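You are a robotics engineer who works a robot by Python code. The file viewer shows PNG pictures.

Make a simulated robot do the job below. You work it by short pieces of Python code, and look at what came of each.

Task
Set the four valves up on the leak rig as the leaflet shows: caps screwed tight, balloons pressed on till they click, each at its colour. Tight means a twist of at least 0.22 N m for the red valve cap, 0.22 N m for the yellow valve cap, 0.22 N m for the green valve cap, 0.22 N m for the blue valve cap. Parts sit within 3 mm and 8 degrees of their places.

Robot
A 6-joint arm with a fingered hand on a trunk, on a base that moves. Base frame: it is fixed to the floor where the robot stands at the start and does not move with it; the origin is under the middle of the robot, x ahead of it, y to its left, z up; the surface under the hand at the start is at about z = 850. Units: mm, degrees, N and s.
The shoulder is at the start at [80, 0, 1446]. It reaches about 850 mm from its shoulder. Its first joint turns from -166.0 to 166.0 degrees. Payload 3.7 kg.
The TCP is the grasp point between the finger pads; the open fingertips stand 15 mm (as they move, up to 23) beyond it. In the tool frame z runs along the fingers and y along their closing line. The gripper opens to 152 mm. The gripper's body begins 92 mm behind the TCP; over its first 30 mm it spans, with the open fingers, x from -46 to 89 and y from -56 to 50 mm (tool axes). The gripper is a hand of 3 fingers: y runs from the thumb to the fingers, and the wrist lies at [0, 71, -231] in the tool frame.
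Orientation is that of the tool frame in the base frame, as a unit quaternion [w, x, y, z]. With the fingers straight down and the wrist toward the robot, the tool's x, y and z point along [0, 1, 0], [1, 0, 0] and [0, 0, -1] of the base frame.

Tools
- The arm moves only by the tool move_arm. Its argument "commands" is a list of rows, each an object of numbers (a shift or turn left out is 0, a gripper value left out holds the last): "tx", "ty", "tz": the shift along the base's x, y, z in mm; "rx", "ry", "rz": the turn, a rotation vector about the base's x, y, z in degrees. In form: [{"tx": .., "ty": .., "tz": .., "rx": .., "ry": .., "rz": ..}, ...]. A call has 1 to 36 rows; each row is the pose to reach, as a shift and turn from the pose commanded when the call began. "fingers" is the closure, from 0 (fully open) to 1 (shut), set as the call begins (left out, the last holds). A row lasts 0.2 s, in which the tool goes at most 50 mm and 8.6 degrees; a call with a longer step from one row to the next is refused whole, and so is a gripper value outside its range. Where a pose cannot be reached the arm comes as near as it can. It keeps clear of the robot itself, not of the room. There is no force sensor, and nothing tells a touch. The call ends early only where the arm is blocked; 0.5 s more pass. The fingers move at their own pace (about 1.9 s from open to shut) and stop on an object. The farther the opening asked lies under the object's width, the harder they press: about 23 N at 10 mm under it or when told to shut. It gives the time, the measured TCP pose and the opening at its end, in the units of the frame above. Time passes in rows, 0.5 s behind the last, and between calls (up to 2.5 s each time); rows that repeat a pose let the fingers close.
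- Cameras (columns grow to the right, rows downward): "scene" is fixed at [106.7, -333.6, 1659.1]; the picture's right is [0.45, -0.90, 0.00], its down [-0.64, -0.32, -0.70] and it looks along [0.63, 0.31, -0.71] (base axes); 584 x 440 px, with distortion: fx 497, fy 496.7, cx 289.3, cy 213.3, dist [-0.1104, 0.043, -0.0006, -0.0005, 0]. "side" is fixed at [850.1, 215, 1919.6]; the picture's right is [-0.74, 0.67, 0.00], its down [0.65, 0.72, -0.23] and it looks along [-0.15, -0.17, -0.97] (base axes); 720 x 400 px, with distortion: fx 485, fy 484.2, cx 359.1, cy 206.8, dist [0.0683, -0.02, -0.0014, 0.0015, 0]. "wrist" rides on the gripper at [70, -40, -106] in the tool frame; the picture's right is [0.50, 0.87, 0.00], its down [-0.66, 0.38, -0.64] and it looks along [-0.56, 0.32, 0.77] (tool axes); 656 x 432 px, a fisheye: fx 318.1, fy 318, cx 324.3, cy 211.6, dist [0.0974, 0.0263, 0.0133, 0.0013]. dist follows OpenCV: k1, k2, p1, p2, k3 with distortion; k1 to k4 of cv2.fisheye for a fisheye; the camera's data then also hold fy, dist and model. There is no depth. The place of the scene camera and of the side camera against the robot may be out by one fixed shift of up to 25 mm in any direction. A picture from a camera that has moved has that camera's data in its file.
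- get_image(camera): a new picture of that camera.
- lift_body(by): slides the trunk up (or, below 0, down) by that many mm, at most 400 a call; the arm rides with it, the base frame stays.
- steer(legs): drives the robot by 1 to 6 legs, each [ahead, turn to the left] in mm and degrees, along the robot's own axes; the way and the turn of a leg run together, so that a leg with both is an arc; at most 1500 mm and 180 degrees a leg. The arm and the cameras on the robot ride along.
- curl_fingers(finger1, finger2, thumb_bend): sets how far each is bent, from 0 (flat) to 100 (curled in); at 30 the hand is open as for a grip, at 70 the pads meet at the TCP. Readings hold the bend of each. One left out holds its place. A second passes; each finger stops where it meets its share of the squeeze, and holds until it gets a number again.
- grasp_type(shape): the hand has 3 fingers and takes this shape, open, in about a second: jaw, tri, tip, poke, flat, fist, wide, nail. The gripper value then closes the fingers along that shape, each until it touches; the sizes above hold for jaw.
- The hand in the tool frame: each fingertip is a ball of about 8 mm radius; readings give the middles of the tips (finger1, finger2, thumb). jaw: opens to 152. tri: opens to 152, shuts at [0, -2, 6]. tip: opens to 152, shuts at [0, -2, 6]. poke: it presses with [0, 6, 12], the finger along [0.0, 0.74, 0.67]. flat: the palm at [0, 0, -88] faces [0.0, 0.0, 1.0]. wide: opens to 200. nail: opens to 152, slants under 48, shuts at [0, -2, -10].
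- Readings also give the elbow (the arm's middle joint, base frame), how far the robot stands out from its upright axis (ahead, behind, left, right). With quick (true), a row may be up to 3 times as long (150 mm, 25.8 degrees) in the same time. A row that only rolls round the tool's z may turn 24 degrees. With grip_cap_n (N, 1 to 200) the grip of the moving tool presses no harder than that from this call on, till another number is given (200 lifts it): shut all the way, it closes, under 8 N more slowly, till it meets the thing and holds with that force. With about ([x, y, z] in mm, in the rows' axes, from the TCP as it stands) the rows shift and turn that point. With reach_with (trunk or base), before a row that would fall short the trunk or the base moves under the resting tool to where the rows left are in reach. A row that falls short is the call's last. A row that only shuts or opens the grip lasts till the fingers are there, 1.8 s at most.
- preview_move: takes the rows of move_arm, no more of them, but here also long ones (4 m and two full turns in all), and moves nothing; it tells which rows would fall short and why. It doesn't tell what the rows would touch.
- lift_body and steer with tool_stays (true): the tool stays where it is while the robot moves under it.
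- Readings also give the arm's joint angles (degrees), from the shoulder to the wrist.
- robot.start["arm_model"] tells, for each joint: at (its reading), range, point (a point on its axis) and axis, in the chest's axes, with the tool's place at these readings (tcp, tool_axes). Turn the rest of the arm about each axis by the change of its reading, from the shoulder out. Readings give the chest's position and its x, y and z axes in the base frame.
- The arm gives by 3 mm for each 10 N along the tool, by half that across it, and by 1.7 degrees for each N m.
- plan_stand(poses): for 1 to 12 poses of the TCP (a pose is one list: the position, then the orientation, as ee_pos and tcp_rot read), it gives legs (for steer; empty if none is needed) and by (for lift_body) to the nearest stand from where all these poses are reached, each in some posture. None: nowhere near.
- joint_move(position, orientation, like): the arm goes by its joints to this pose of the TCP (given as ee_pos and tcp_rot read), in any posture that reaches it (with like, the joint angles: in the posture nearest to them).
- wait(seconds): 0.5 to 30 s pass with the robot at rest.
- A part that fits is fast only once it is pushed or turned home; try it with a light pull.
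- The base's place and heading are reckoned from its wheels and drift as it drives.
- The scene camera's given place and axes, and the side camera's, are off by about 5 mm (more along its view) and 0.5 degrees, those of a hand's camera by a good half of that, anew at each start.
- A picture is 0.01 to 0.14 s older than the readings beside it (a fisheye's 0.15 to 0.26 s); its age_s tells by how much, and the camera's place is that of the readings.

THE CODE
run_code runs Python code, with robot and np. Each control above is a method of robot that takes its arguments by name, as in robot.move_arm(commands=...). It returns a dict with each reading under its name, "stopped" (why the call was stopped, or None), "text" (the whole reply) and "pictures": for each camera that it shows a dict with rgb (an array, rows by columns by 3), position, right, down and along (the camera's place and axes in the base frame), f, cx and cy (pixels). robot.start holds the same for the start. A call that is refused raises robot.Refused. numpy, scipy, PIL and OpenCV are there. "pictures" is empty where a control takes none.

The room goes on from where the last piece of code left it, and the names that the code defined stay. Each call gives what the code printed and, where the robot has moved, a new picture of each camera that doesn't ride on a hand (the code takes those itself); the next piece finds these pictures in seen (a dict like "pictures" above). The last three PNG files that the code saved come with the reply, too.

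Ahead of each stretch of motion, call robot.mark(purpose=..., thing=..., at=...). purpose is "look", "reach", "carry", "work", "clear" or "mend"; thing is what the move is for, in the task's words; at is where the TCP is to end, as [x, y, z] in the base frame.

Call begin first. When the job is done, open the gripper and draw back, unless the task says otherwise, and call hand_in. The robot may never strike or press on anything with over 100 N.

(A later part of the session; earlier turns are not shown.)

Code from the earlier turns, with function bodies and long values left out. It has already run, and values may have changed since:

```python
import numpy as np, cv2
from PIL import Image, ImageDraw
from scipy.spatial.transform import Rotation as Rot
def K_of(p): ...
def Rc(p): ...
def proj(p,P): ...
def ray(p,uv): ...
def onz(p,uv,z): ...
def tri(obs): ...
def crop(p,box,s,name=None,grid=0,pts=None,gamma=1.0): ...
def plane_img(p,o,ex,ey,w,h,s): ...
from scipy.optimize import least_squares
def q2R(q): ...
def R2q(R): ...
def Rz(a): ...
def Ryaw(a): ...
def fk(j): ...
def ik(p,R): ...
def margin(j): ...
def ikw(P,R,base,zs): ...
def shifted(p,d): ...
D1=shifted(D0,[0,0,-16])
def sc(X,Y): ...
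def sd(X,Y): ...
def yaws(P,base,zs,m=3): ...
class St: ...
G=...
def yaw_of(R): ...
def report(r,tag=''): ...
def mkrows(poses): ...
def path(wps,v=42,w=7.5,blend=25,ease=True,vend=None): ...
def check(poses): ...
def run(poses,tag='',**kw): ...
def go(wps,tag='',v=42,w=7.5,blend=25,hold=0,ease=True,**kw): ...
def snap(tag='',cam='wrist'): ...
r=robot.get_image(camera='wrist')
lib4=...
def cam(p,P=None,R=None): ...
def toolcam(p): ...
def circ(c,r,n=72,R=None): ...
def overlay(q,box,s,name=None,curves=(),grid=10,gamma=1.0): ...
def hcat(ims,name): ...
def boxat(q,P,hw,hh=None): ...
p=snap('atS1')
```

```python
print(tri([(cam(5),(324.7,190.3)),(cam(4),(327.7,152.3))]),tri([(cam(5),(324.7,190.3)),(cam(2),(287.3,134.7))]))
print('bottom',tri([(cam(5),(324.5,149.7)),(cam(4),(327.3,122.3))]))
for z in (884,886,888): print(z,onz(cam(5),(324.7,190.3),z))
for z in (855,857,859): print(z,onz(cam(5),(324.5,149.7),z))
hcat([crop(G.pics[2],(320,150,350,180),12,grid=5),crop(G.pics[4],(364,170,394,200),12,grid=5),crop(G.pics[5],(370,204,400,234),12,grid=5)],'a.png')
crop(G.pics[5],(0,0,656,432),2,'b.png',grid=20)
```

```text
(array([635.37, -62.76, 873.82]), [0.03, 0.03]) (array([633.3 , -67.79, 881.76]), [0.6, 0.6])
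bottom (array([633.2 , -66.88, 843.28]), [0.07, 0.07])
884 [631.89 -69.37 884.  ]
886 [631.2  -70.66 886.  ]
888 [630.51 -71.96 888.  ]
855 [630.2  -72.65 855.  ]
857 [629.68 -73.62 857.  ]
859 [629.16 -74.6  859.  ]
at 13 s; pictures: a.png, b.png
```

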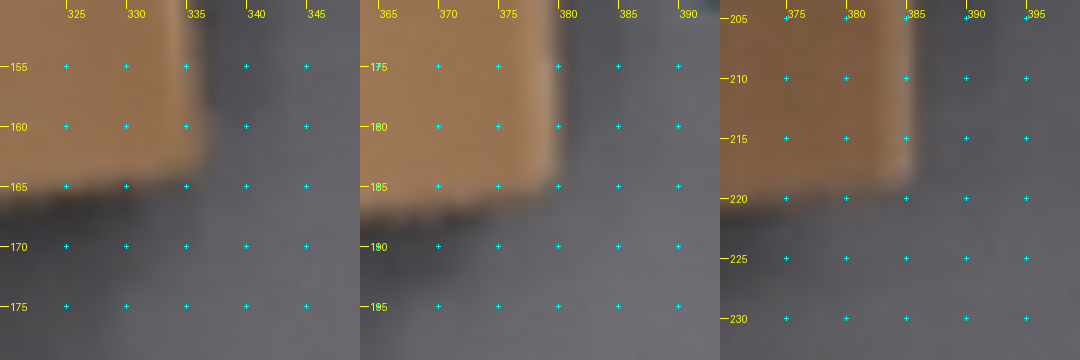

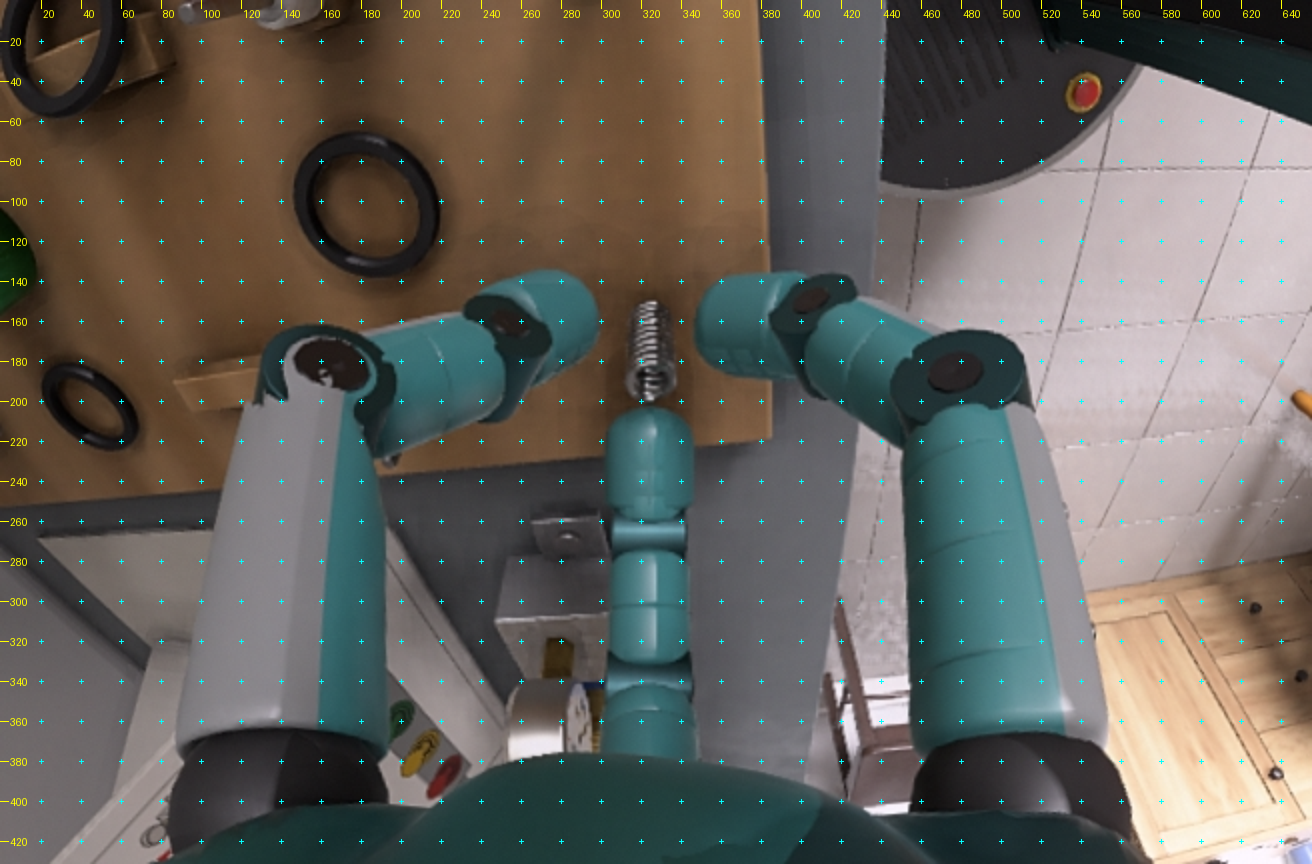

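```python
lib5=r'''
def handmask(p):
    """True where the picture shows the robot's hand (teal parts, grown, plus the fixed lower part)"""
    a=p['rgb'].astype(int); hsv=cv2.cvtColor(p['rgb'],cv2.COLOR_RGB2HSV)
    teal=((hsv[...,0]>82)&(hsv[...,0]<99)&(hsv[...,1]>60)).astype(np.uint8)
    teal=cv2.morphologyEx(teal,cv2.MORPH_OPEN,np.ones((3,3),np.uint8))
    m=cv2.dilate(teal,cv2.getStructuringElement(cv2.MORPH_ELLIPSE,(21,21)))
    rad=np.mean([np.hypot(t[0],t[1]) for t in p['rd']['fingertips']]); k=np.interp(rad,[8,22,35,84],[1.15,1,.55,0])
    L=np.array([[45+75*k,150],[140+65*k,150],[190+15*k,360],[200,432],[75,432],[48+40*k,300]],np.int32)
    Rr=np.array([[602-80*k,150],[508-70*k,150],[460-12*k,360],[448,432],[572,432],[600-55*k,300]],np.int32)
    cv2.fillPoly(m,[L],1); cv2.fillPoly(m,[Rr],1); m[372:,75:575]=1
    return m>0
def warp_patch(qa,qb,X,n,uv,hw):
    """pixels in b of the patch round uv in a, for the plane through X with normal n"""
    g=np.mgrid[-hw:hw+1,-hw:hw+1]; U=np.c_[uv[0]+g[1].ravel(),uv[1]+g[0].ravel()]
    d=ray(qa,U); o=np.array(qa['position']); t=((X-o)@n)/(d@n)
    return proj(qb,o+d*t[:,None]).astype(np.float32).reshape(2*hw+1,2*hw+1,2)
def gray(p):
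    if 'g' not in p: p['g']=cv2.cvtColor(p['rgb'],cv2.COLOR_RGB2GRAY).astype(np.float32)
    return p['g']
_sift=cv2.SIFT_create(contrastThreshold=0.012,edgeThreshold=8)
def feats(p):
    if 'kp' not in p:
        g=cv2.resize(cv2.cvtColor(p['rgb'],cv2.COLOR_RGB2GRAY),None,fx=2,fy=2,interpolation=cv2.INTER_CUBIC)
        m=cv2.resize((~handmask(p)).astype(np.uint8),None,fx=2,fy=2,interpolation=cv2.INTER_NEAREST)
        kp,de=_sift.detectAndCompute(g,m); k=[i for i,x in enumerate(kp) if x.size<24]
        p['kp']=(np.array([kp[i].pt for i in k])-.25+.5)/2-.5; de=de[k]; p['de']=np.sqrt(de/de.sum(1,keepdims=True))
    return p['kp'],p['de']
def match(a,b,tol=1.2):
    ka,da=feats(G.pics[a]); kb,db=feats(G.pics[b]); qa,qb=cam(a),cam(b)
    ra,rb=ray(qa,ka),ray(qb,kb); t=qb['position']-qa['position']; t/=np.linalg.norm(t)
    n=np.cross(t,ra); n/=np.linalg.norm(n,axis=1)[:,None]
    ok=np.abs(n@rb.T)<np.radians(tol)
    Dm=np.sqrt(np.maximum(2-2*da@db.T,0)); Dm[~ok]=2
    out=[]
    for i in range(len(ka)):
        j=Dm[i].argmin()
        far=np.linalg.norm(kb-kb[j],axis=1)>2
        if Dm[i,j]<.42 and Dm[i,j]<.8*Dm[i][far].min() and Dm[:,j].argmin()==i:
            X,e=tri([(qa,ka[i]),(qb,kb[j])])
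            out.append((i,j,X))
    return out
'''
open('lib5.py','w').write(lib5); exec(lib5)
ims=[]
for a,b in [(2,4),(4,5),(2,5)]:
    m=match(a,b); print(a,b,len(m))
    ims.append(crop(G.pics[b],(0,0,656,432),1,None,pts=[G.pics[b]['kp'][j] for i,j,X in m]))
a=G.pics[5]['rgb'].copy(); a[handmask(G.pics[5])]//=3
hcat(ims[:2],'a.png'); hcat([ims[2],Image.fromarray(a)],'b.png')
```

```text
2 4 266
4 5 275
2 5 192
at 13 s; pictures: a.png, b.png
```

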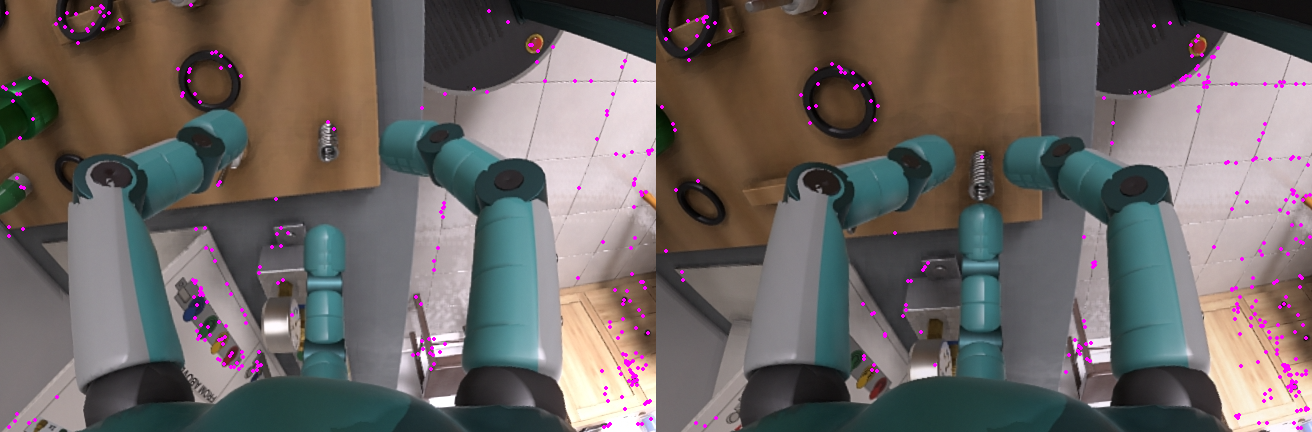

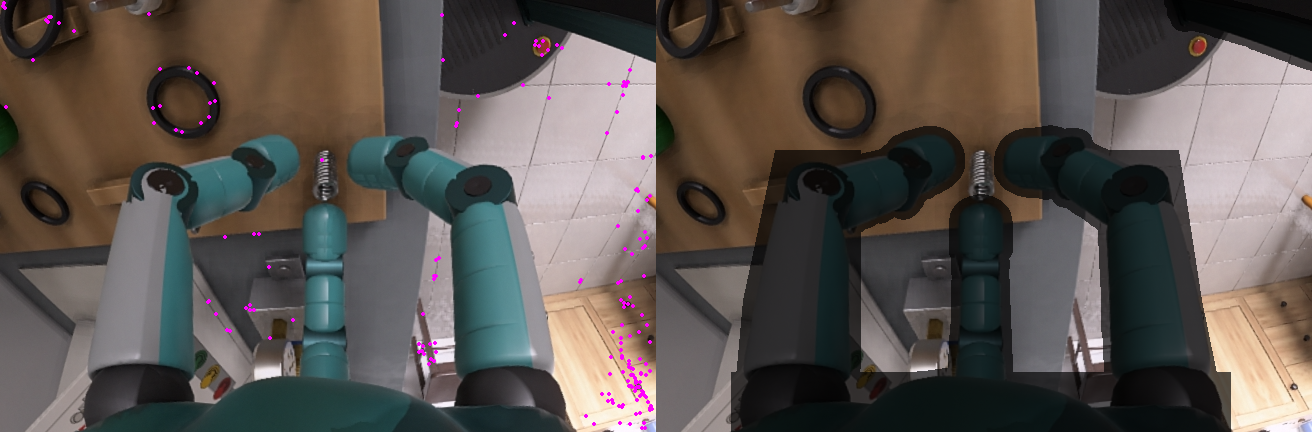

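```python
lib6=r'''
import scipy.sparse as sp, scipy.sparse.linalg as spl
if not hasattr(G,'pairs'): G.pairs={}; G.manual={}; G.ct0=G.ct.copy(); G.cR0=G.cR.copy(); G.X={}; G.ctsig=np.array([2.,2.,2.])
def skew(v):
    S=np.zeros(v.shape[:-1]+(3,3)); S[...,0,1]=-v[...,2]; S[...,0,2]=v[...,1]; S[...,1,0]=v[...,2]; S[...,1,2]=-v[...,0]; S[...,2,0]=-v[...,1]; S[...,2,1]=v[...,0]; return S
def camray(p,uv):
    q=dict(p); q['right'],q['down'],q['along']=np.eye(3); return np.atleast_2d(ray(q,uv))
def link(b,ids,k=7,tol=1.2):
    pb=G.pics[b]; c=[]
    for a in ids:
        if a==b: continue
        pa=G.pics[a]; d=np.linalg.norm(cam(a)['position']-cam(b)['position']); an=np.degrees(Rot.from_matrix(pa['cmdR']@pb['cmdR'].T).magnitude())
        if d>1.0: c.append((d+2.0*an,a))
    for s,a in sorted(c)[:k]:
        key=(min(a,b),max(a,b))
        if key not in G.pairs and s<330: G.pairs[key]=[(i,j) for i,j,X in match(*key,tol=tol)]
def tracks(ids):
    par={}
    def f(x):
        while par.setdefault(x,x)!=x: par[x]=par[par[x]]; x=par[x]
        return x
    for (a,b),ms in G.pairs.items():
        if a in ids and b in ids:
            for i,j in ms: par[f((a,i))]=f((b,j))
    T={}
    for x in list(par): T.setdefault(f(x),[]).append(x)
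    out=[]
    for t in T.values():
        if len({a for a,i in t})==len(t): out.append([(a,G.pics[a]['kp'][i],1.0) for a,i in t])
    return out
def BA(ids,it=12,sp_=0.9,sr=0.25,spx=0.45,verbose=True,fixcam=False):
    ids=list(ids); ix={a:k for k,a in enumerate(ids)}; T=tracks(set(ids)); names=[None]*len(T)
    for n,o in G.manual.items():
        o=[(a,uv,1.2) for a,uv in o if a in ix]
        if len(o)>1: T.append(o); names.append(n)
    P=np.array([G.pics[a].get('fitP',G.pics[a]['cmdP']) for a in ids]); R=np.array([G.pics[a].get('fitR',G.pics[a]['cmdR']) for a in ids])
    P0=np.array([G.pics[a].get('priP',G.pics[a]['cmdP']) for a in ids]); Rp=np.array([G.pics[a].get('priR',G.pics[a]['cmdR']) for a in ids])
    ws=np.array([G.pics[a].get('loose',1.) for a in ids])
    ci=np.array([ix[a] for t in T for a,uv,w in t]); pi=np.array([k for k,t in enumerate(T) for o in t]); w0=np.array([w for t in T for a,uv,w in t])
    m=camray(G.pics[ids[0]],np.array([uv for t in T for a,uv,w in t]))
    e1=np.cross([0,1.,0],m); e1/=np.linalg.norm(e1,axis=1)[:,None]; E=np.stack([e1,np.cross(m,e1)],1)*318/spx
    ct=G.ct.copy(); cR=G.cR.copy(); nc=len(ids); npt=len(T)
    C=P+R@ct; d=np.einsum('nij,nj->ni',(R@cR)[ci],m); Mx=np.eye(3)-d[:,:,None]*d[:,None,:]
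    A=np.zeros((npt,3,3)); b=np.zeros((npt,3)); np.add.at(A,pi,Mx); np.add.at(b,pi,np.einsum('nij,nj->ni',Mx,C[ci]))
    first=np.unique(pi,return_index=True)[1]; X=np.linalg.solve(A+1e-9*np.eye(3),b[...,None])[...,0]
    dist=np.einsum('ni,ni->n',X-C[ci[first]],d[first]); bad=(dist<40)|(dist>4000); X[bad]=(C[ci[first]]+d[first]*2000)[bad]
    for k in range(it):
        Rn=R[ci]; V=X[pi]-P[ci]; y=(np.einsum('nji,nj->ni',Rn,V)-ct)@cR; ny=np.linalg.norm(y,axis=1); bb=y/ny[:,None]
        r=np.einsum('nij,nj->ni',E,bb); rn=np.linalg.norm(r,axis=1); sc=1.5 if k>3 else 5.
        w=w0/np.sqrt(1+(rn/sc)**2)*(np.einsum('ni,ni->n',bb,m)>0)
        if k>6: w=w*(rn<6)
        Jy=(E@(np.eye(3)-bb[:,:,None]*bb[:,None,:]))/ny[:,None,None]*w[:,None,None]; r=r*w[:,None]
        AT=cR.T@np.transpose(Rn,(0,2,1)); JX=Jy@AT
        Jc=np.concatenate([-JX,JX@skew(V),-Jy@cR.T,Jy@skew(y)],2)
        N=len(ci); rows=np.repeat(np.arange(2*N),12); cols=np.concatenate([ci[:,None]*6+np.arange(6),np.tile(nc*6+np.arange(6),(N,1))],1)
        Jc=sp.csr_matrix((Jc.ravel(),(rows,np.repeat(cols,2,0).ravel())),shape=(2*N,nc*6+6))
        Jp=sp.csr_matrix((JX.ravel(),(np.repeat(np.arange(2*N),3),np.repeat(pi[:,None]*3+np.arange(3),2,0).ravel())),shape=(2*N,npt*3))
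        Hp=np.zeros((npt,3,3)); np.add.at(Hp,pi,np.transpose(JX,(0,2,1))@JX); Hp+=np.eye(3)*(1/(0.25*ny[first])**2)[:,None,None]
        Hi=sp.bsr_matrix((np.linalg.inv(Hp),np.arange(npt),np.arange(npt+1)),shape=(3*npt,3*npt)).tocsr()
        pw=np.r_[(np.array([1/sp_]*3+[1/np.radians(sr)]*3)[None]/ws[:,None]).ravel(),1/G.ctsig*(1e3 if fixcam else 1),np.ones(3)/np.radians(.3)*(1e3 if fixcam else 1)]
        pr=np.r_[np.c_[P-P0,Rot.from_matrix(R@np.transpose(Rp,(0,2,1))).as_rotvec()].ravel(),(ct-G.ct0)*(not fixcam),Rot.from_matrix(G.cR0.T@cR).as_rotvec()*(not fixcam)]
        W=Jc.T@Jp; WH=W@Hi; gp=Jp.T@r.ravel(); S=(Jc.T@Jc-WH@W.T).toarray()+np.diag(pw**2); g=Jc.T@r.ravel()+pw**2*pr-WH@gp
        dc=-np.linalg.solve(S,g); dX=-(Hi@(gp+W.T@dc)).reshape(-1,3); X+=dX
        D=dc[:-6].reshape(-1,6); P=P+D[:,:3]; R=Rot.from_rotvec(D[:,3:]).as_matrix()@R; ct=ct+dc[-6:-3]; cR=cR@Rot.from_rotvec(dc[-3:]).as_matrix()
    G.ct=ct; G.cR=cR; G.cloud=(X,np.bincount(pi,rn<2,npt))
    for k,a in enumerate(ids):
        G.pics[a]['fitP']=P[k]; G.pics[a]['fitR']=R[k]
        if verbose is True or (verbose and a in verbose):
            p=G.pics[a]; print(a,p['tag'],'n',int(((ci==k)&(rn<3)).sum()),'near',int(((ci==k)&(rn<3)&(ny<400)).sum()),'dP',P[k]-p['cmdP'],'dR',np.degrees(Rot.from_matrix(R[k]@p['cmdR'].T).as_rotvec()),'| rd',np.array(p['rd']['ee_pos'])-p['cmdP'],np.degrees(Rot.from_matrix(q2R(p['rd']['tcp_rot'])@p['cmdR'].T).as_rotvec()))
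    print('median px',round(float(np.median(rn))*spx,2),'ct',ct,'+-',np.sqrt(np.diag(np.linalg.inv(S)))[-6:-3],'dcR',np.degrees(Rot.from_matrix(G.cR0.T@cR).as_rotvec()))
    for k,n in enumerate(names):
        if n: G.X[n]=X[k].copy(); print('  ',n,X[k],np.round(rn[pi==k]*spx,1))
'''
open('lib6.py','w').write(lib6); exec(lib6)
G.manual['S1top']=[(2,(287.3,134.7)),(4,(327.7,152.3)),(5,(324.7,190.3))]
G.manual['tray_nl']=[(2,(336,164.3)),(4,(380,185.7)),(5,(385.5,219.3))]
for b in (2,4,5): link(b,[2,4,5])
BA([2,4,5])
```

```text
2 postDrive n 298 near 104 dP [-0.48  0.37 -0.24] dR [ 0.05 -0.06  0.04] | rd [-0.6 -0.4  0.4] [-0.14  0.08 -0.  ]
4 hoverS1b n 399 near 152 dP [ 0.16 -0.37 -0.36] dR [-0.05  0.12 -0.04] | rd [ 0.5 -1.   1.9] [-0.06  0.22 -0.  ]
5 atS1 n 359 near 90 dP [ 0.32 -0.01  0.61] dR [ 0.03 -0.01  0.01] | rd [ 1.6 -1.6 -0.1] [-0.09  0.33 -0.  ]
median px 0.19 ct [  69.51  -40.33 -106.03] +- [1.8  1.79 1.81] dcR [0.01 0.08 0.04]
   S1top [633.32 -66.88 880.92] [0.2 0.1 0.1]
   tray_nl [620.38 -15.08 855.88] [0.7 0.3 0.2]
at 13 s; pictures: none, as the robot has not moved
```

```python
lib7=r'''
from scipy.ndimage import map_coordinates as mapc, gaussian_filter1d as gf1
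def torus_sil(q,c,Rm,rt,sign,n=72,Rot_=None):
    X=circ(c,Rm,n,Rot_); a=np.linspace(0,2*np.pi,n,endpoint=False); t=np.c_[-np.sin(a),np.cos(a),0*a]; o=np.c_[np.cos(a),np.sin(a),0*a]
    if Rot_ is not None: t=t@Rot_.T; o=o@Rot_.T
    v=X-q['position']; nn=np.cross(t,v); nn/=np.linalg.norm(nn,axis=1)[:,None]; nn*=np.sign(np.einsum('ni,ni->n',nn,o))[:,None]
    return X+sign*rt*nn
def edges(q,uv,img,pol,rng=4,closed=True,mask=None,minc=3):
    """search along the outward normal of a closed curve for the strongest edge of polarity pol (+1: brighter outside, 0: any)"""
    t=np.roll(uv,-1,0)-np.roll(uv,1,0) if closed else np.gradient(uv,axis=0)
    t/=np.linalg.norm(t,axis=1)[:,None]; n=np.c_[t[:,1],-t[:,0]]
    if closed and np.einsum('ni,ni->',n,uv-uv.mean(0))<0: n=-n
    s=np.arange(-rng-1,rng+1.01,.2); U=uv[:,None]+n[:,None]*s[None,:,None]
    I=mapc(img,[U[...,1],U[...,0]],order=3,mode='nearest'); g=gf1(I,2.5,axis=1,order=1)*5; g=np.abs(g) if pol==0 else g*pol
    g[:,:5]=0; g[:,-5:]=0; k=g.argmax(1); ii=np.arange(len(k)); g0,g1,g2=g[ii,k-1],g[ii,k],g[ii,np.minimum(k+1,len(s)-1)]
    off=s[k]+.2*np.clip(.5*(g0-g2)/(g0-2*g1+g2-1e-9),-1,1); ok=(g1>minc)&(k>5)&(k<len(s)-6)
    ok&=(uv[:,0]>4)&(uv[:,0]<img.shape[1]-5)&(uv[:,1]>4)&(uv[:,1]<img.shape[0]-5)
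    if mask is not None: ok&=~mask[np.clip(uv[:,1].round().astype(int),0,img.shape[0]-1),np.clip(uv[:,0].round().astype(int),0,img.shape[1]-1)]
    return uv+n*off[:,None],n,ok
def tealmask(p,gr=7):
    hsv=cv2.cvtColor(p['rgb'],cv2.COLOR_RGB2HSV); t=((hsv[...,0]>80)&(hsv[...,0]<99)&(hsv[...,1]>60)&(hsv[...,2]>35)).astype(np.uint8)
    t=cv2.morphologyEx(t,cv2.MORPH_OPEN,np.ones((3,3),np.uint8)); return cv2.dilate(t,cv2.getStructuringElement(cv2.MORPH_ELLIPSE,(gr,gr)))>0
def fitring(q,c,Rm=14.,rt=2.,free='xyRr',tilt=(0,0),mask=None):
    img=q['rgb'][...,0].astype(float); x=np.r_[c,Rm,rt,tilt]; idx=['xyzRrab'.index(k) for k in free]
    mask=tealmask(q) if mask is None else mask
    def model(x):
        Q=Rot.from_rotvec(np.radians([x[5],x[6],0])).as_matrix(); return [proj(q,torus_sil(q,x[:3],x[3],x[4],s,72,Q)) for s in (1,-1)]
    for rng in (7,4,2.5,2):
        Ed=[edges(q,uv,img,s,rng,mask=mask) for uv,s in zip(model(x),(1,-1))]
        def res(z):
            y=x.copy(); y[idx]=z
            return np.concatenate([np.einsum('ni,ni->n',uv-e,n)[ok] for uv,(e,n,ok) in zip(model(y),Ed)])
        o=least_squares(res,x[idx],loss='cauchy',f_scale=.5); x[idx]=o.x
    return x,float(np.median(np.abs(o.fun))),len(o.fun)
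'''
open('lib7.py','w').write(lib7); exec(lib7)
RC={}
ims=[]
for a,uv in [(0,(437,267)),(1,(198.5,79)),(2,(198,81)),(4,(209,80)),(5,(182.5,101))]:
    q=cam(a); x,e,n=fitring(q,onz(q,uv,858.5)); RC[a]=proj(q,x[:3])[0]; print(a,x,e,n,RC[a], 'range/R',np.linalg.norm(x[:3]-q['position'])/x[3])
    if a in (0,2,5): ims.append(overlay(q,boxat(q,x[:3],42),5,None,[torus_sil(q,x[:3],x[3],x[4],s) for s in (1,-1)]))
hcat(ims,'a.png')
hcat([crop(G.pics[0],(440,115,530,235),7,grid=10),crop(G.pics[1],(270,100,350,180),7,grid=10)],'b.png')
hcat([crop(G.pics[0],(565,90,656,220),6,grid=10),crop(G.pics[1],(225,185,335,315),6,grid=10)],'c.png')
```

```text
0 [ 680.15 -131.42  858.5    15.74    2.42    0.      0.  ] 0.1629650212651213 144 [436.9  267.74] range/R 18.060514049485164
1 [ 676.83 -127.02  858.5    15.47    2.46    0.      0.  ] 0.15214703266044677 143 [198.23  80.04] range/R 16.0544309336044
2 [ 675.31 -127.63  858.5    15.44    2.43    0.      0.  ] 0.15297427964973398 143 [197.83  81.83] range/R 16.1585780877346
4 [ 675.43 -127.6   858.5    15.45    2.44    0.      0.  ] 0.1477599800330373 129 [208.7   82.18] range/R 12.333935857733305
5 [ 674.98 -127.72  858.5    15.39    2.39    0.      0.  ] 0.1771888879246519 143 [182.46 103.57] range/R 10.313162562945001
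at 13 s; pictures: a.png, b.png, c.png
```

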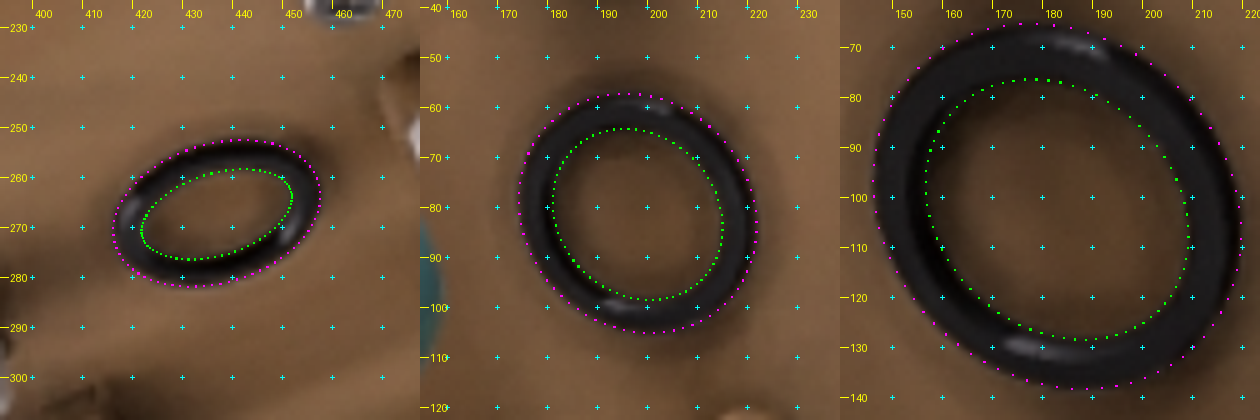

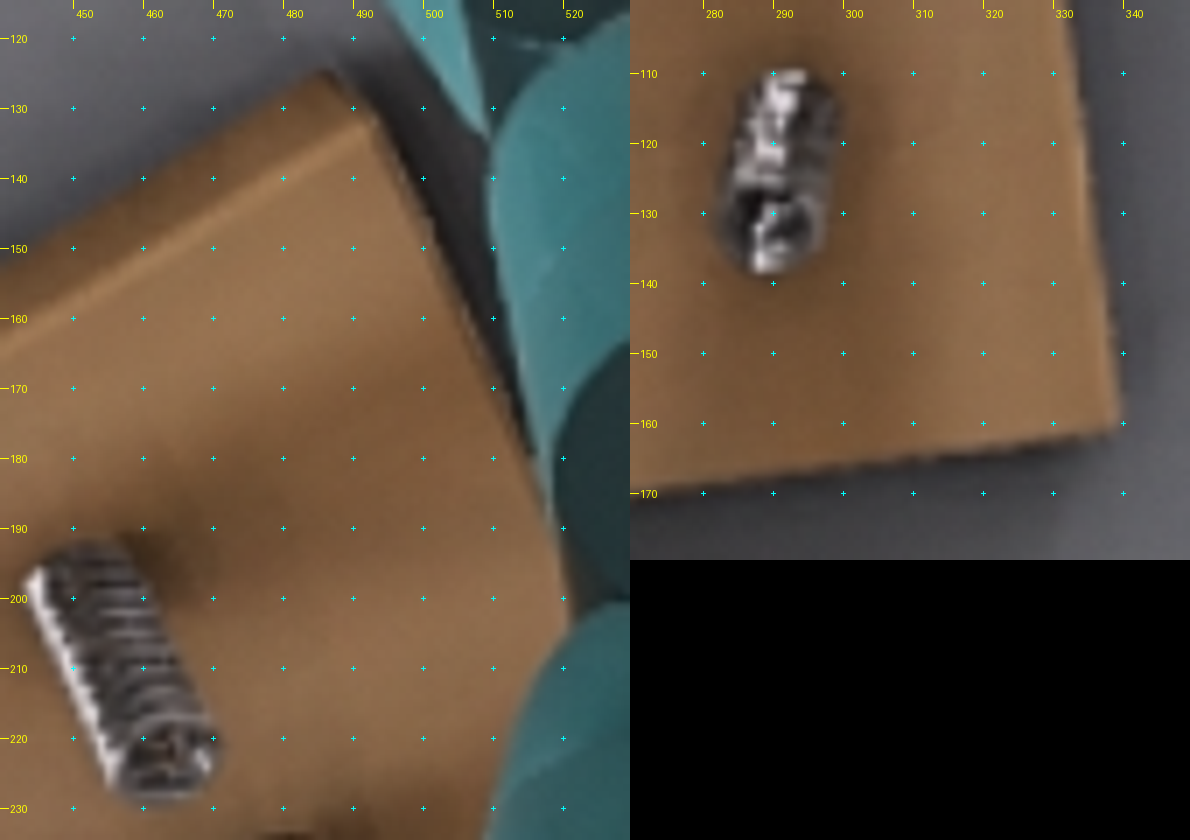

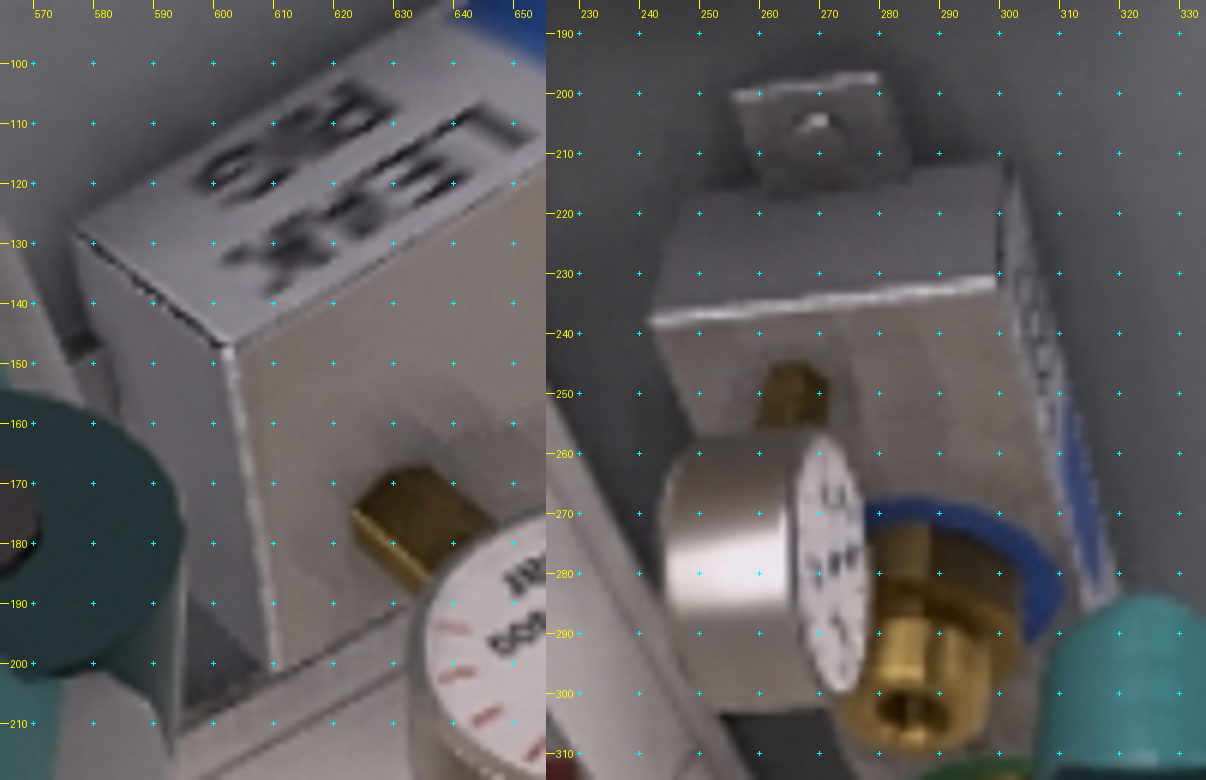

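```python
robot.mark(purpose='reach',thing='spring for the red valve',at=[632.6,-68.2,883.5])
go([((632.6,-68.2,883.5),121.8)],'atS1b',v=6,fingers=0.87)
p=snap('atS1b')
run([(G.P,G.R)],'gripS1',fingers=1.0,grip_cap_n=6)
p2=snap('gripS1')
hcat([crop(x,(280,130,370,240),7,grid=10,pts=proj(toolcam(x),np.array(x['rd']['fingertips']+[[0,0,6]]))) for x in (p,p2)],'a.png')
```

```text
atS1b t=14.0 cmd=[632.6 -68.2 883.5] yaw=121.8 meas-cmd=[ 0.8 -2.   1.5] drot=[-0.14, 0.08, -0.0] open=20.8 stopped=None
    j [17.3, -11.0, 0.0, 111.2, -30.3, -73.7, -129.8] tips [[14.5, 7.8, 5.3], [-14.7, 8.6, 4.8], [-0.5, -17.2, 6.3]] bend [66.0, 66.0, 65.0] zs 1446.4
pic 6 wrist atS1b
gripS1 t=15.1 cmd=[632.6 -68.2 883.5] yaw=121.8 meas-cmd=[ 0.5 -2.1  1.3] drot=[-0.14, 0.08, -0.0] open=12.6 stopped=None
    j [17.3, -11.1, 0.0, 111.2, -30.2, -73.7, -129.8] tips [[10.3, 5.9, 5.0], [-10.1, 6.3, 4.5], [0.0, -12.5, 4.7]] bend [69.0, 69.0, 66.0] zs 1446.4
pic 7 wrist gripS1
at 15 s; pictures: scene, side, a.png
```

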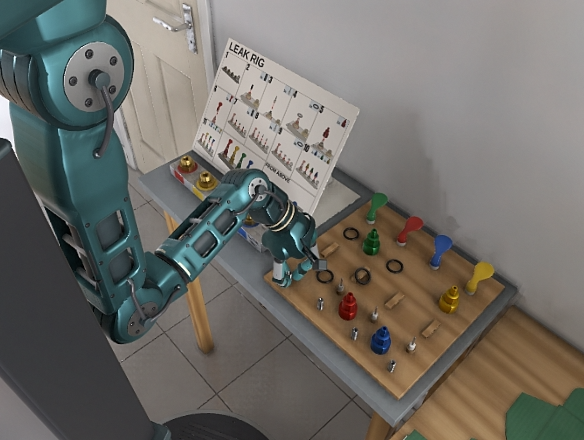

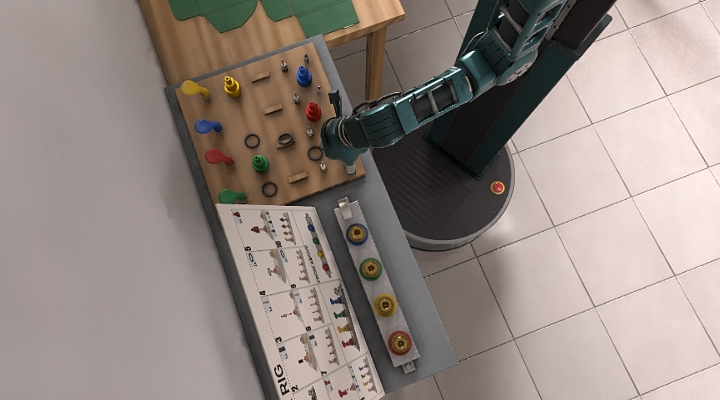

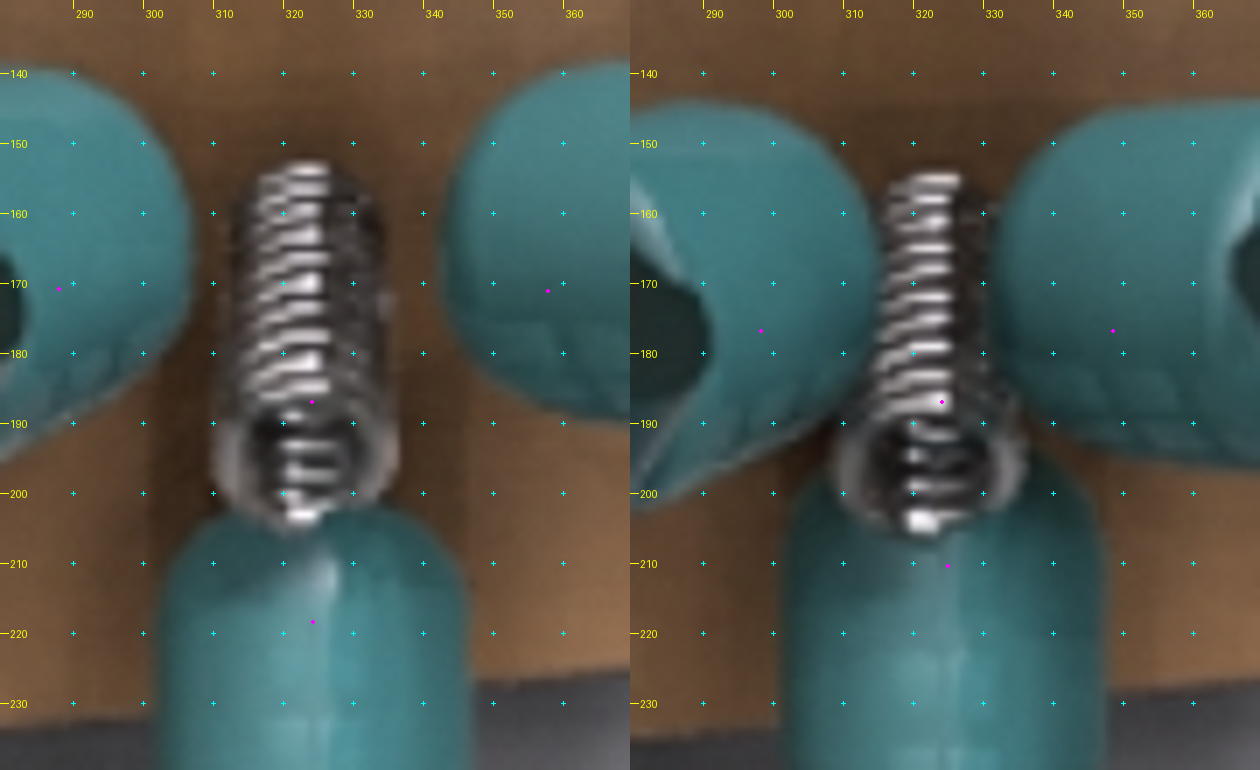

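```python
def onplane(q,uv,o,n):
    d=ray(q,uv); return q['position']+d*((np.array(o)-q['position'])@n)/(d@n)
tq=toolcam(5); n1=np.array([.5,-.866,0]); e1=np.array([.866,.5,0])
for nm,pts in dict(open_th=[(117.5,104),(95.5,173.5),(137,385)],p4_th=[(201,139),(110,173.5),(130,385)],p5_th=[(254.5,160.5),(163,182),(137,390)]).items():
    print(nm,[np.round(onplane(tq,uv,[9,0,0],np.array([1.,0,0]))[1:],1) for uv in pts])
for nm,pts in dict(open_f=[(530.5,105.5),(555.5,176.5),(513,390)],p4_f=[(438,135.5),(509,179),(513,390)],p5_f=[(405,149.5),(477,185),(505,390)]).items():
    print(nm,[(round(float(X@e1),1),round(float(X[2]),1)) for X in [onplane(tq,uv,9*n1,n1) for uv in pts]])
hcat([crop(G.pics[2],(225,185,335,355),5,grid=10),crop(G.pics[4],(240,215,350,385),5,grid=10)],'a.png')
crop(G.pics[7],(0,0,656,432),2,'b.png',grid=20)
crop(seen['scene'],(160,140,290,270),8,'c.png',grid=10)
```

```text
open_th [array([-82.1, -14.7]), array([-70.4, -47. ]), array([-41.6, -89.7])]
p4_th [array([-52.4, -13.5]), array([-67.5, -45. ]), array([-42.7, -90.1])]
p5_th [array([-33. , -11.9]), array([-54.8, -40.1]), array([-41.4, -90.5])]
open_f [(81.6, -15.5), (70.4, -48.4), (41.4, -90.7)]
p4_f [(50.4, -9.1), (60.4, -42.6), (41.4, -90.7)]
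p5_f [(38.0, -8.5), (52.4, -39.9), (40.2, -90.3)]
at 15 s; pictures: a.png, b.png, c.png
```

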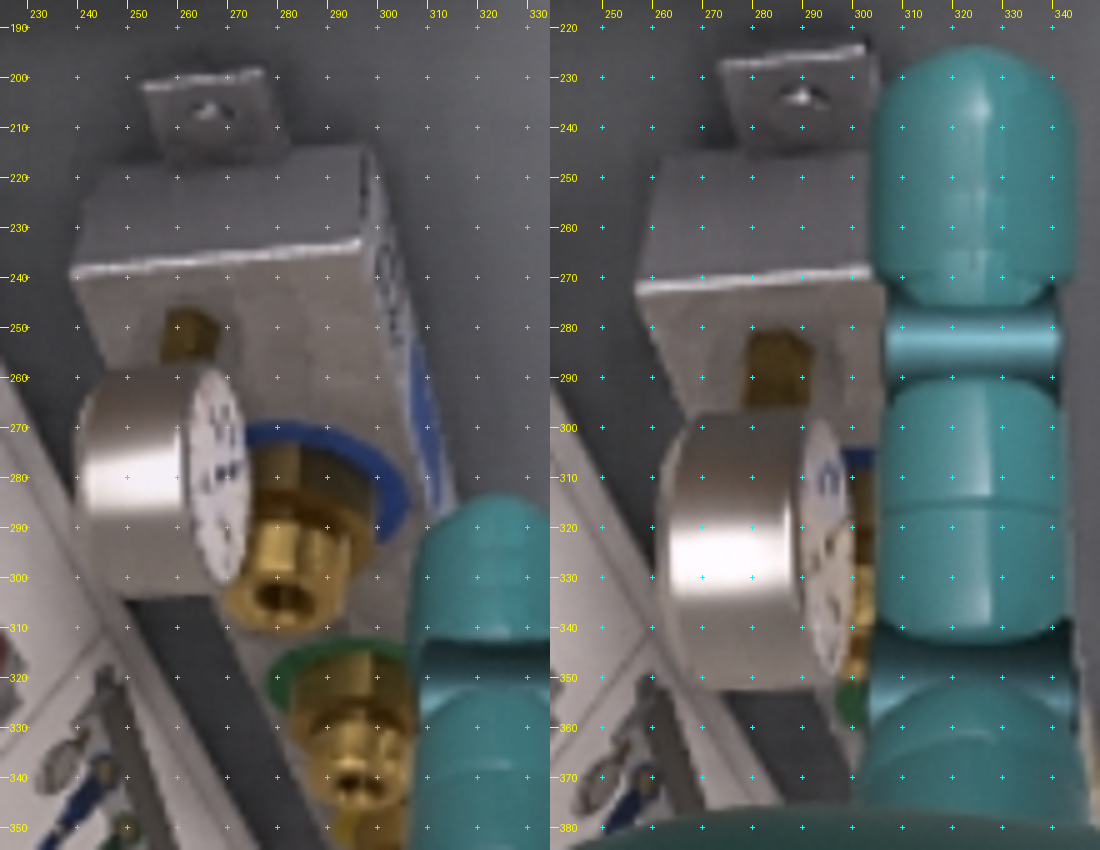

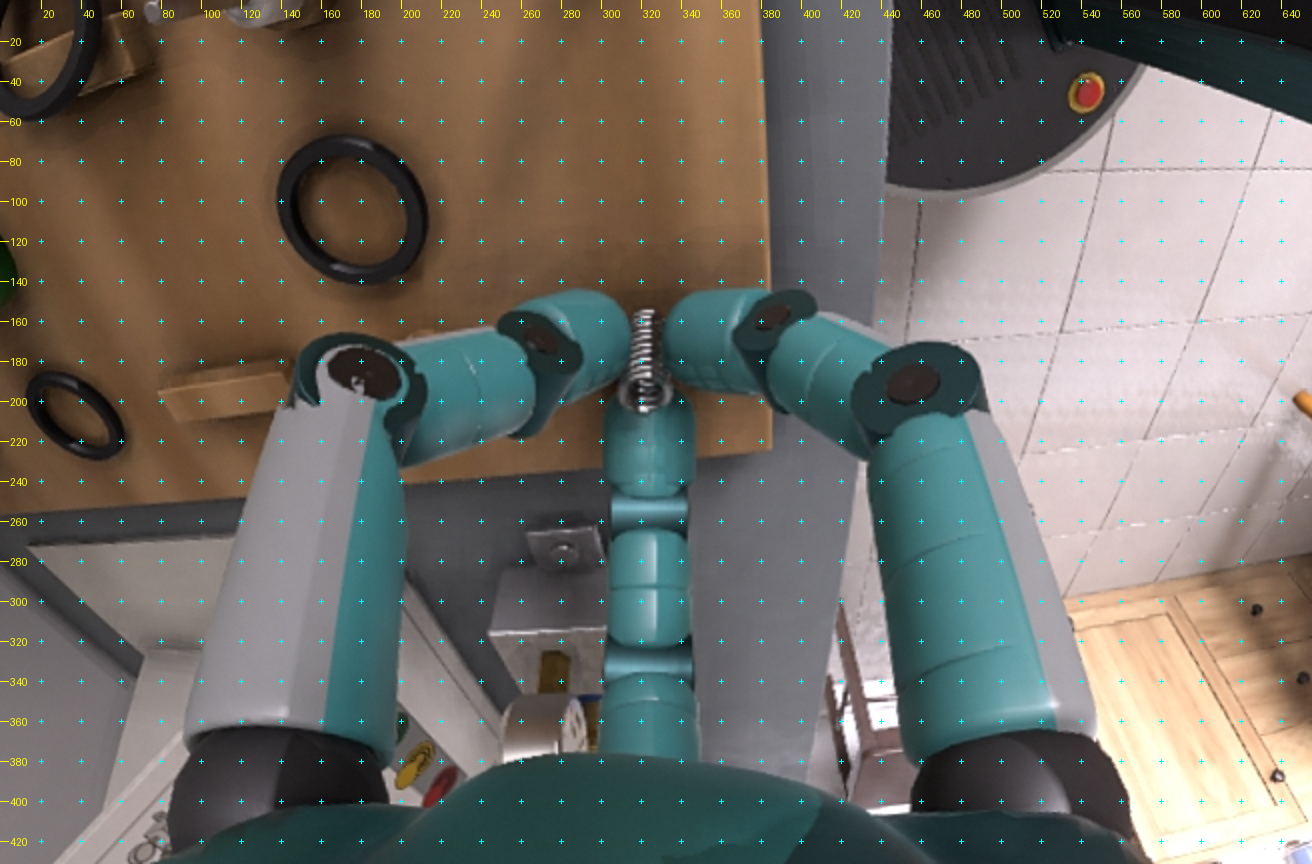

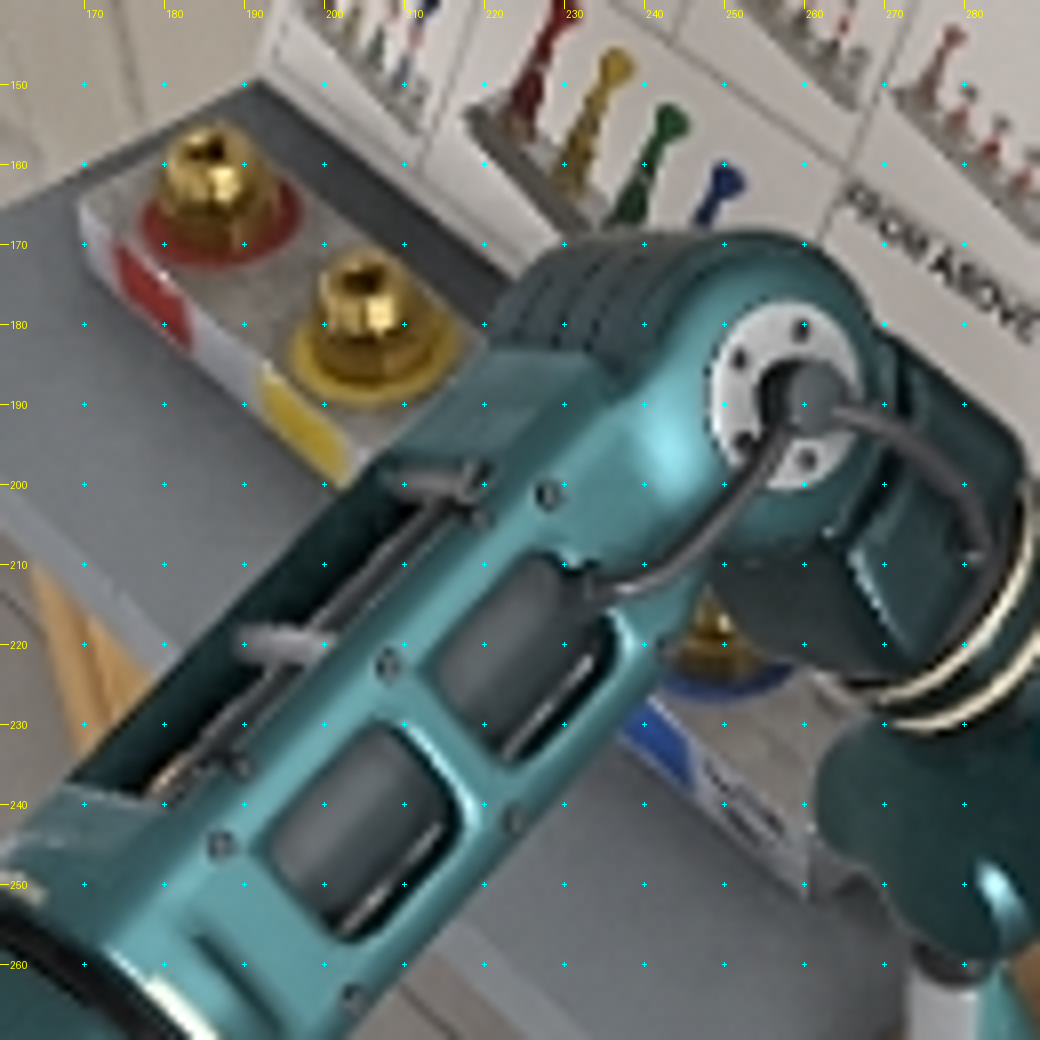

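```python
for b in (6,7): link(b,[2,4,5,6,7])
G.pics[1]['loose']=6.; link(1,[2,4])
BA([1,2,4,5,7],fixcam=True)
Sx=shifted(seen['scene'],[0,0,-16]); 
print('blue hole',tri([(cam(2),(281.3,304)),(D1,(356.3,231.5))]))
print('green hole',tri([(cam(2),(295,341)),(D1,(370.5,267.5))]))
print('block corner',tri([(cam(2),(239,239.3)),(cam(4),(257,272.5)),(cam(7),(244,316))]))
print('gauge centre of face',tri([(cam(2),(268.5,280)),(cam(4),(294.5,323))]))
print('red',tri([(Sx,(185.7,158.3)),(D1,(400.5,342.3))]),'yellow',tri([(Sx,(205.3,174.2)),(D1,(385.2,304.3))]))
print('red disc',tri([(Sx,(187,166)),(D1,(399.3,342.2))]),'yellow',tri([(Sx,(206.3,183)),(D1,(384.3,304.3))]))
```

```text
1 preDrive n 658 near 380 dP [-0.39  0.06 -0.56] dR [ 0.23 -0.15 -1.08] | rd [ 1.5 -0.6  0.9] [ 0.    0.   -0.06]
2 postDrive n 772 near 402 dP [-0.12  1.04 -1.01] dR [-0.13 -0.16 -0.07] | rd [-0.6 -0.4  0.4] [-0.14  0.08 -0.  ]
4 hoverS1b n 532 near 196 dP [ 0.02 -0.58 -0.07] dR [-0.02  0.09  0.03] | rd [ 0.5 -1.   1.9] [-0.06  0.22 -0.  ]
5 atS1 n 513 near 149 dP [ 0.39 -0.3   1.45] dR [0.15 0.02 0.06] | rd [ 1.6 -1.6 -0.1] [-0.09  0.33 -0.  ]
7 gripS1 n 519 near 152 dP [-0.43 -0.46 -0.17] dR [0.15 0.08 0.05] | rd [ 0.5 -2.1  1.3] [-0.14  0.08 -0.  ]
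median px 0.28 ct [  69.51  -40.33 -106.03] +- [0. 0. 0.] dcR [0.01 0.08 0.04]
   S1top [633.12 -67.48 882.26] [0.2 0.4 0.2]
   tray_nl [619.96 -17.06 858.73] [0.8 0.4 0.2]
blue hole (array([732.1 ,  76.74, 901.91]), [1.24, 1.24])
green hole (array([761.57, 151.68, 902.02]), [0.08, 0.08])
block corner (array([733.56,   4.01, 873.74]), [0.11, 0.39, 0.47])
gauge centre of face (array([711.86,  30.07, 910.89]), [0.03, 0.03])
red (array([818.47, 298.47, 901.11]), [2.7, 2.7]) yellow (array([790.87, 224.34, 900.79]), [2.49, 2.49])
red disc (array([819.15, 299.05, 876.62]), [2.38, 2.38]) yellow (array([790.24, 223.98, 874.51]), [1.77, 1.77])
at 15 s; pictures: none, as the robot has not moved
```

```python
robot.mark(purpose='carry',thing='spring to the red valve seat',at=[824,294,950])
go([((632.6,-68.2,935),122),((670,5,975),135),((762,150,972),152)],'carryS1',v=42,blend=25)
p=snap('overG'); crop(p,(0,0,656,432),2,'a.png',grid=20)
```

```text
carryS1 t=17.4 cmd=[762. 150. 972.] yaw=152.0 meas-cmd=[ 0.1  0.1 -1. ] drot=[-0.12, 0.2, -0.15] open=11.9 stopped=None
    j [-17.1, 13.7, 0.0, 101.3, -30.9, -88.6, -133.8] tips [[10.3, 5.9, 5.0], [-8.2, 4.8, 4.9], [0.0, -12.5, 4.7]] bend [69.0, 69.0, 66.0] zs 1446.4
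pic 8 wrist overG
at 17 s; pictures: scene, side, a.png
```

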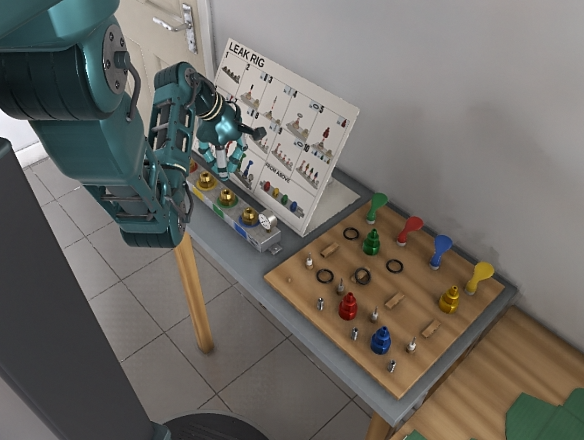

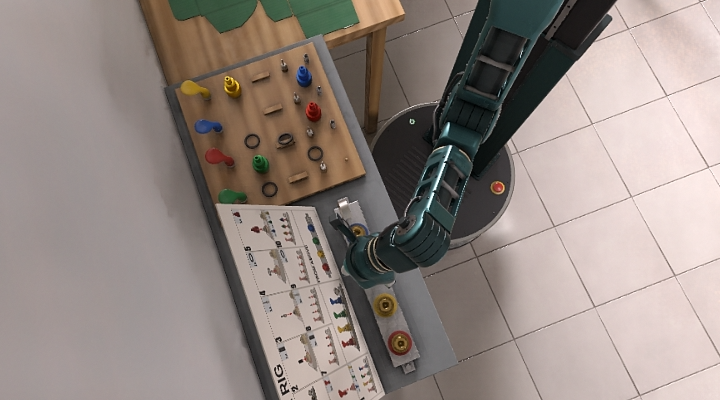

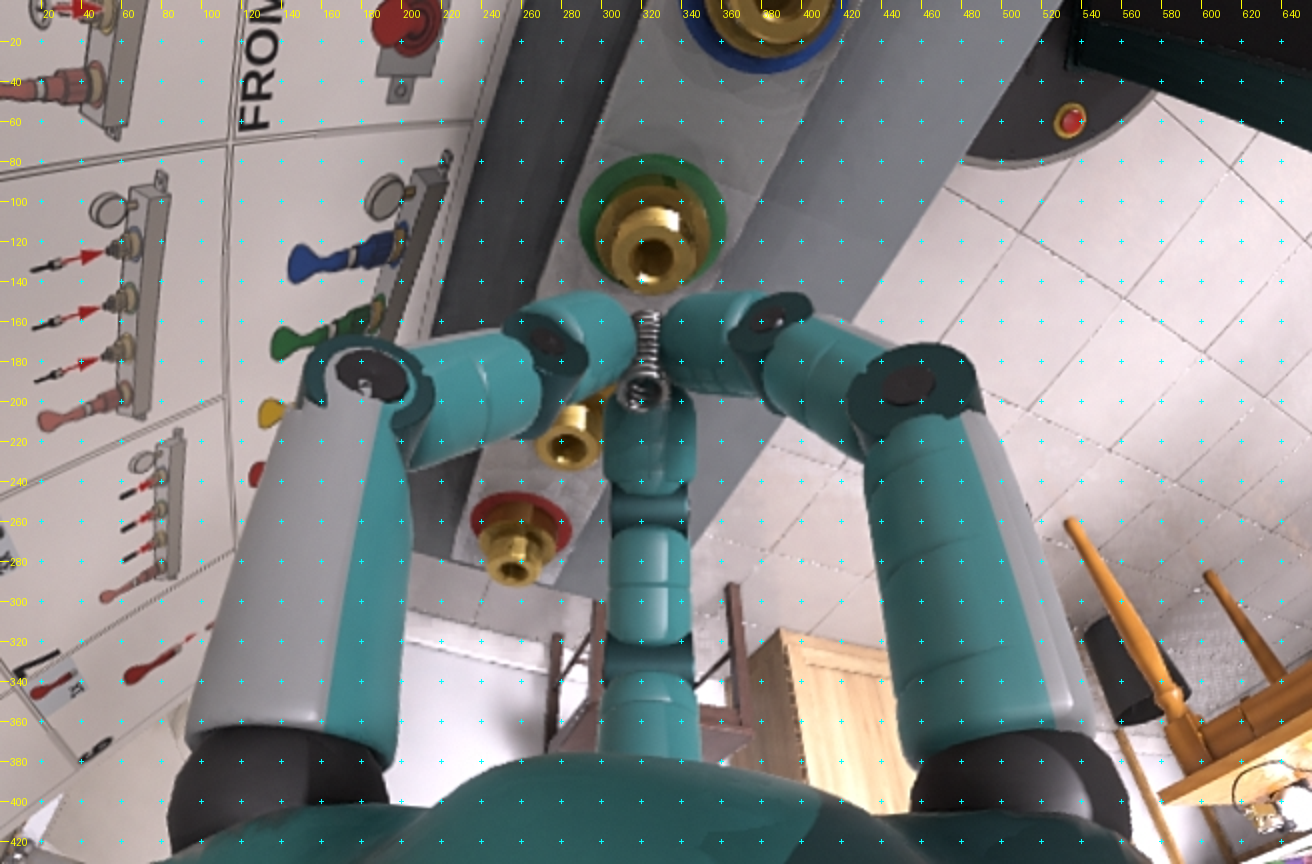

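```python
p=G.pics[8]
crop(p,(275,65,375,215),8,'a.png',grid=10)
Image.fromarray(np.rot90(p['rgb'][0:350,0:240],-1).copy()).resize((1400,960),Image.BICUBIC).save('b.png')
crop(p,(225,190,315,300),9,'c.png',grid=10)
q=cam(8); print(onz(q,(325.5,127),901),onz(q,(283.5,224),901),onz(q,(257,284),901))
```

```text
[760.98 151.95 901.  ] [789.69 231.86 901.  ] [818.45 308.2  901.  ]
at 17 s; pictures: a.png, b.png, c.png
```

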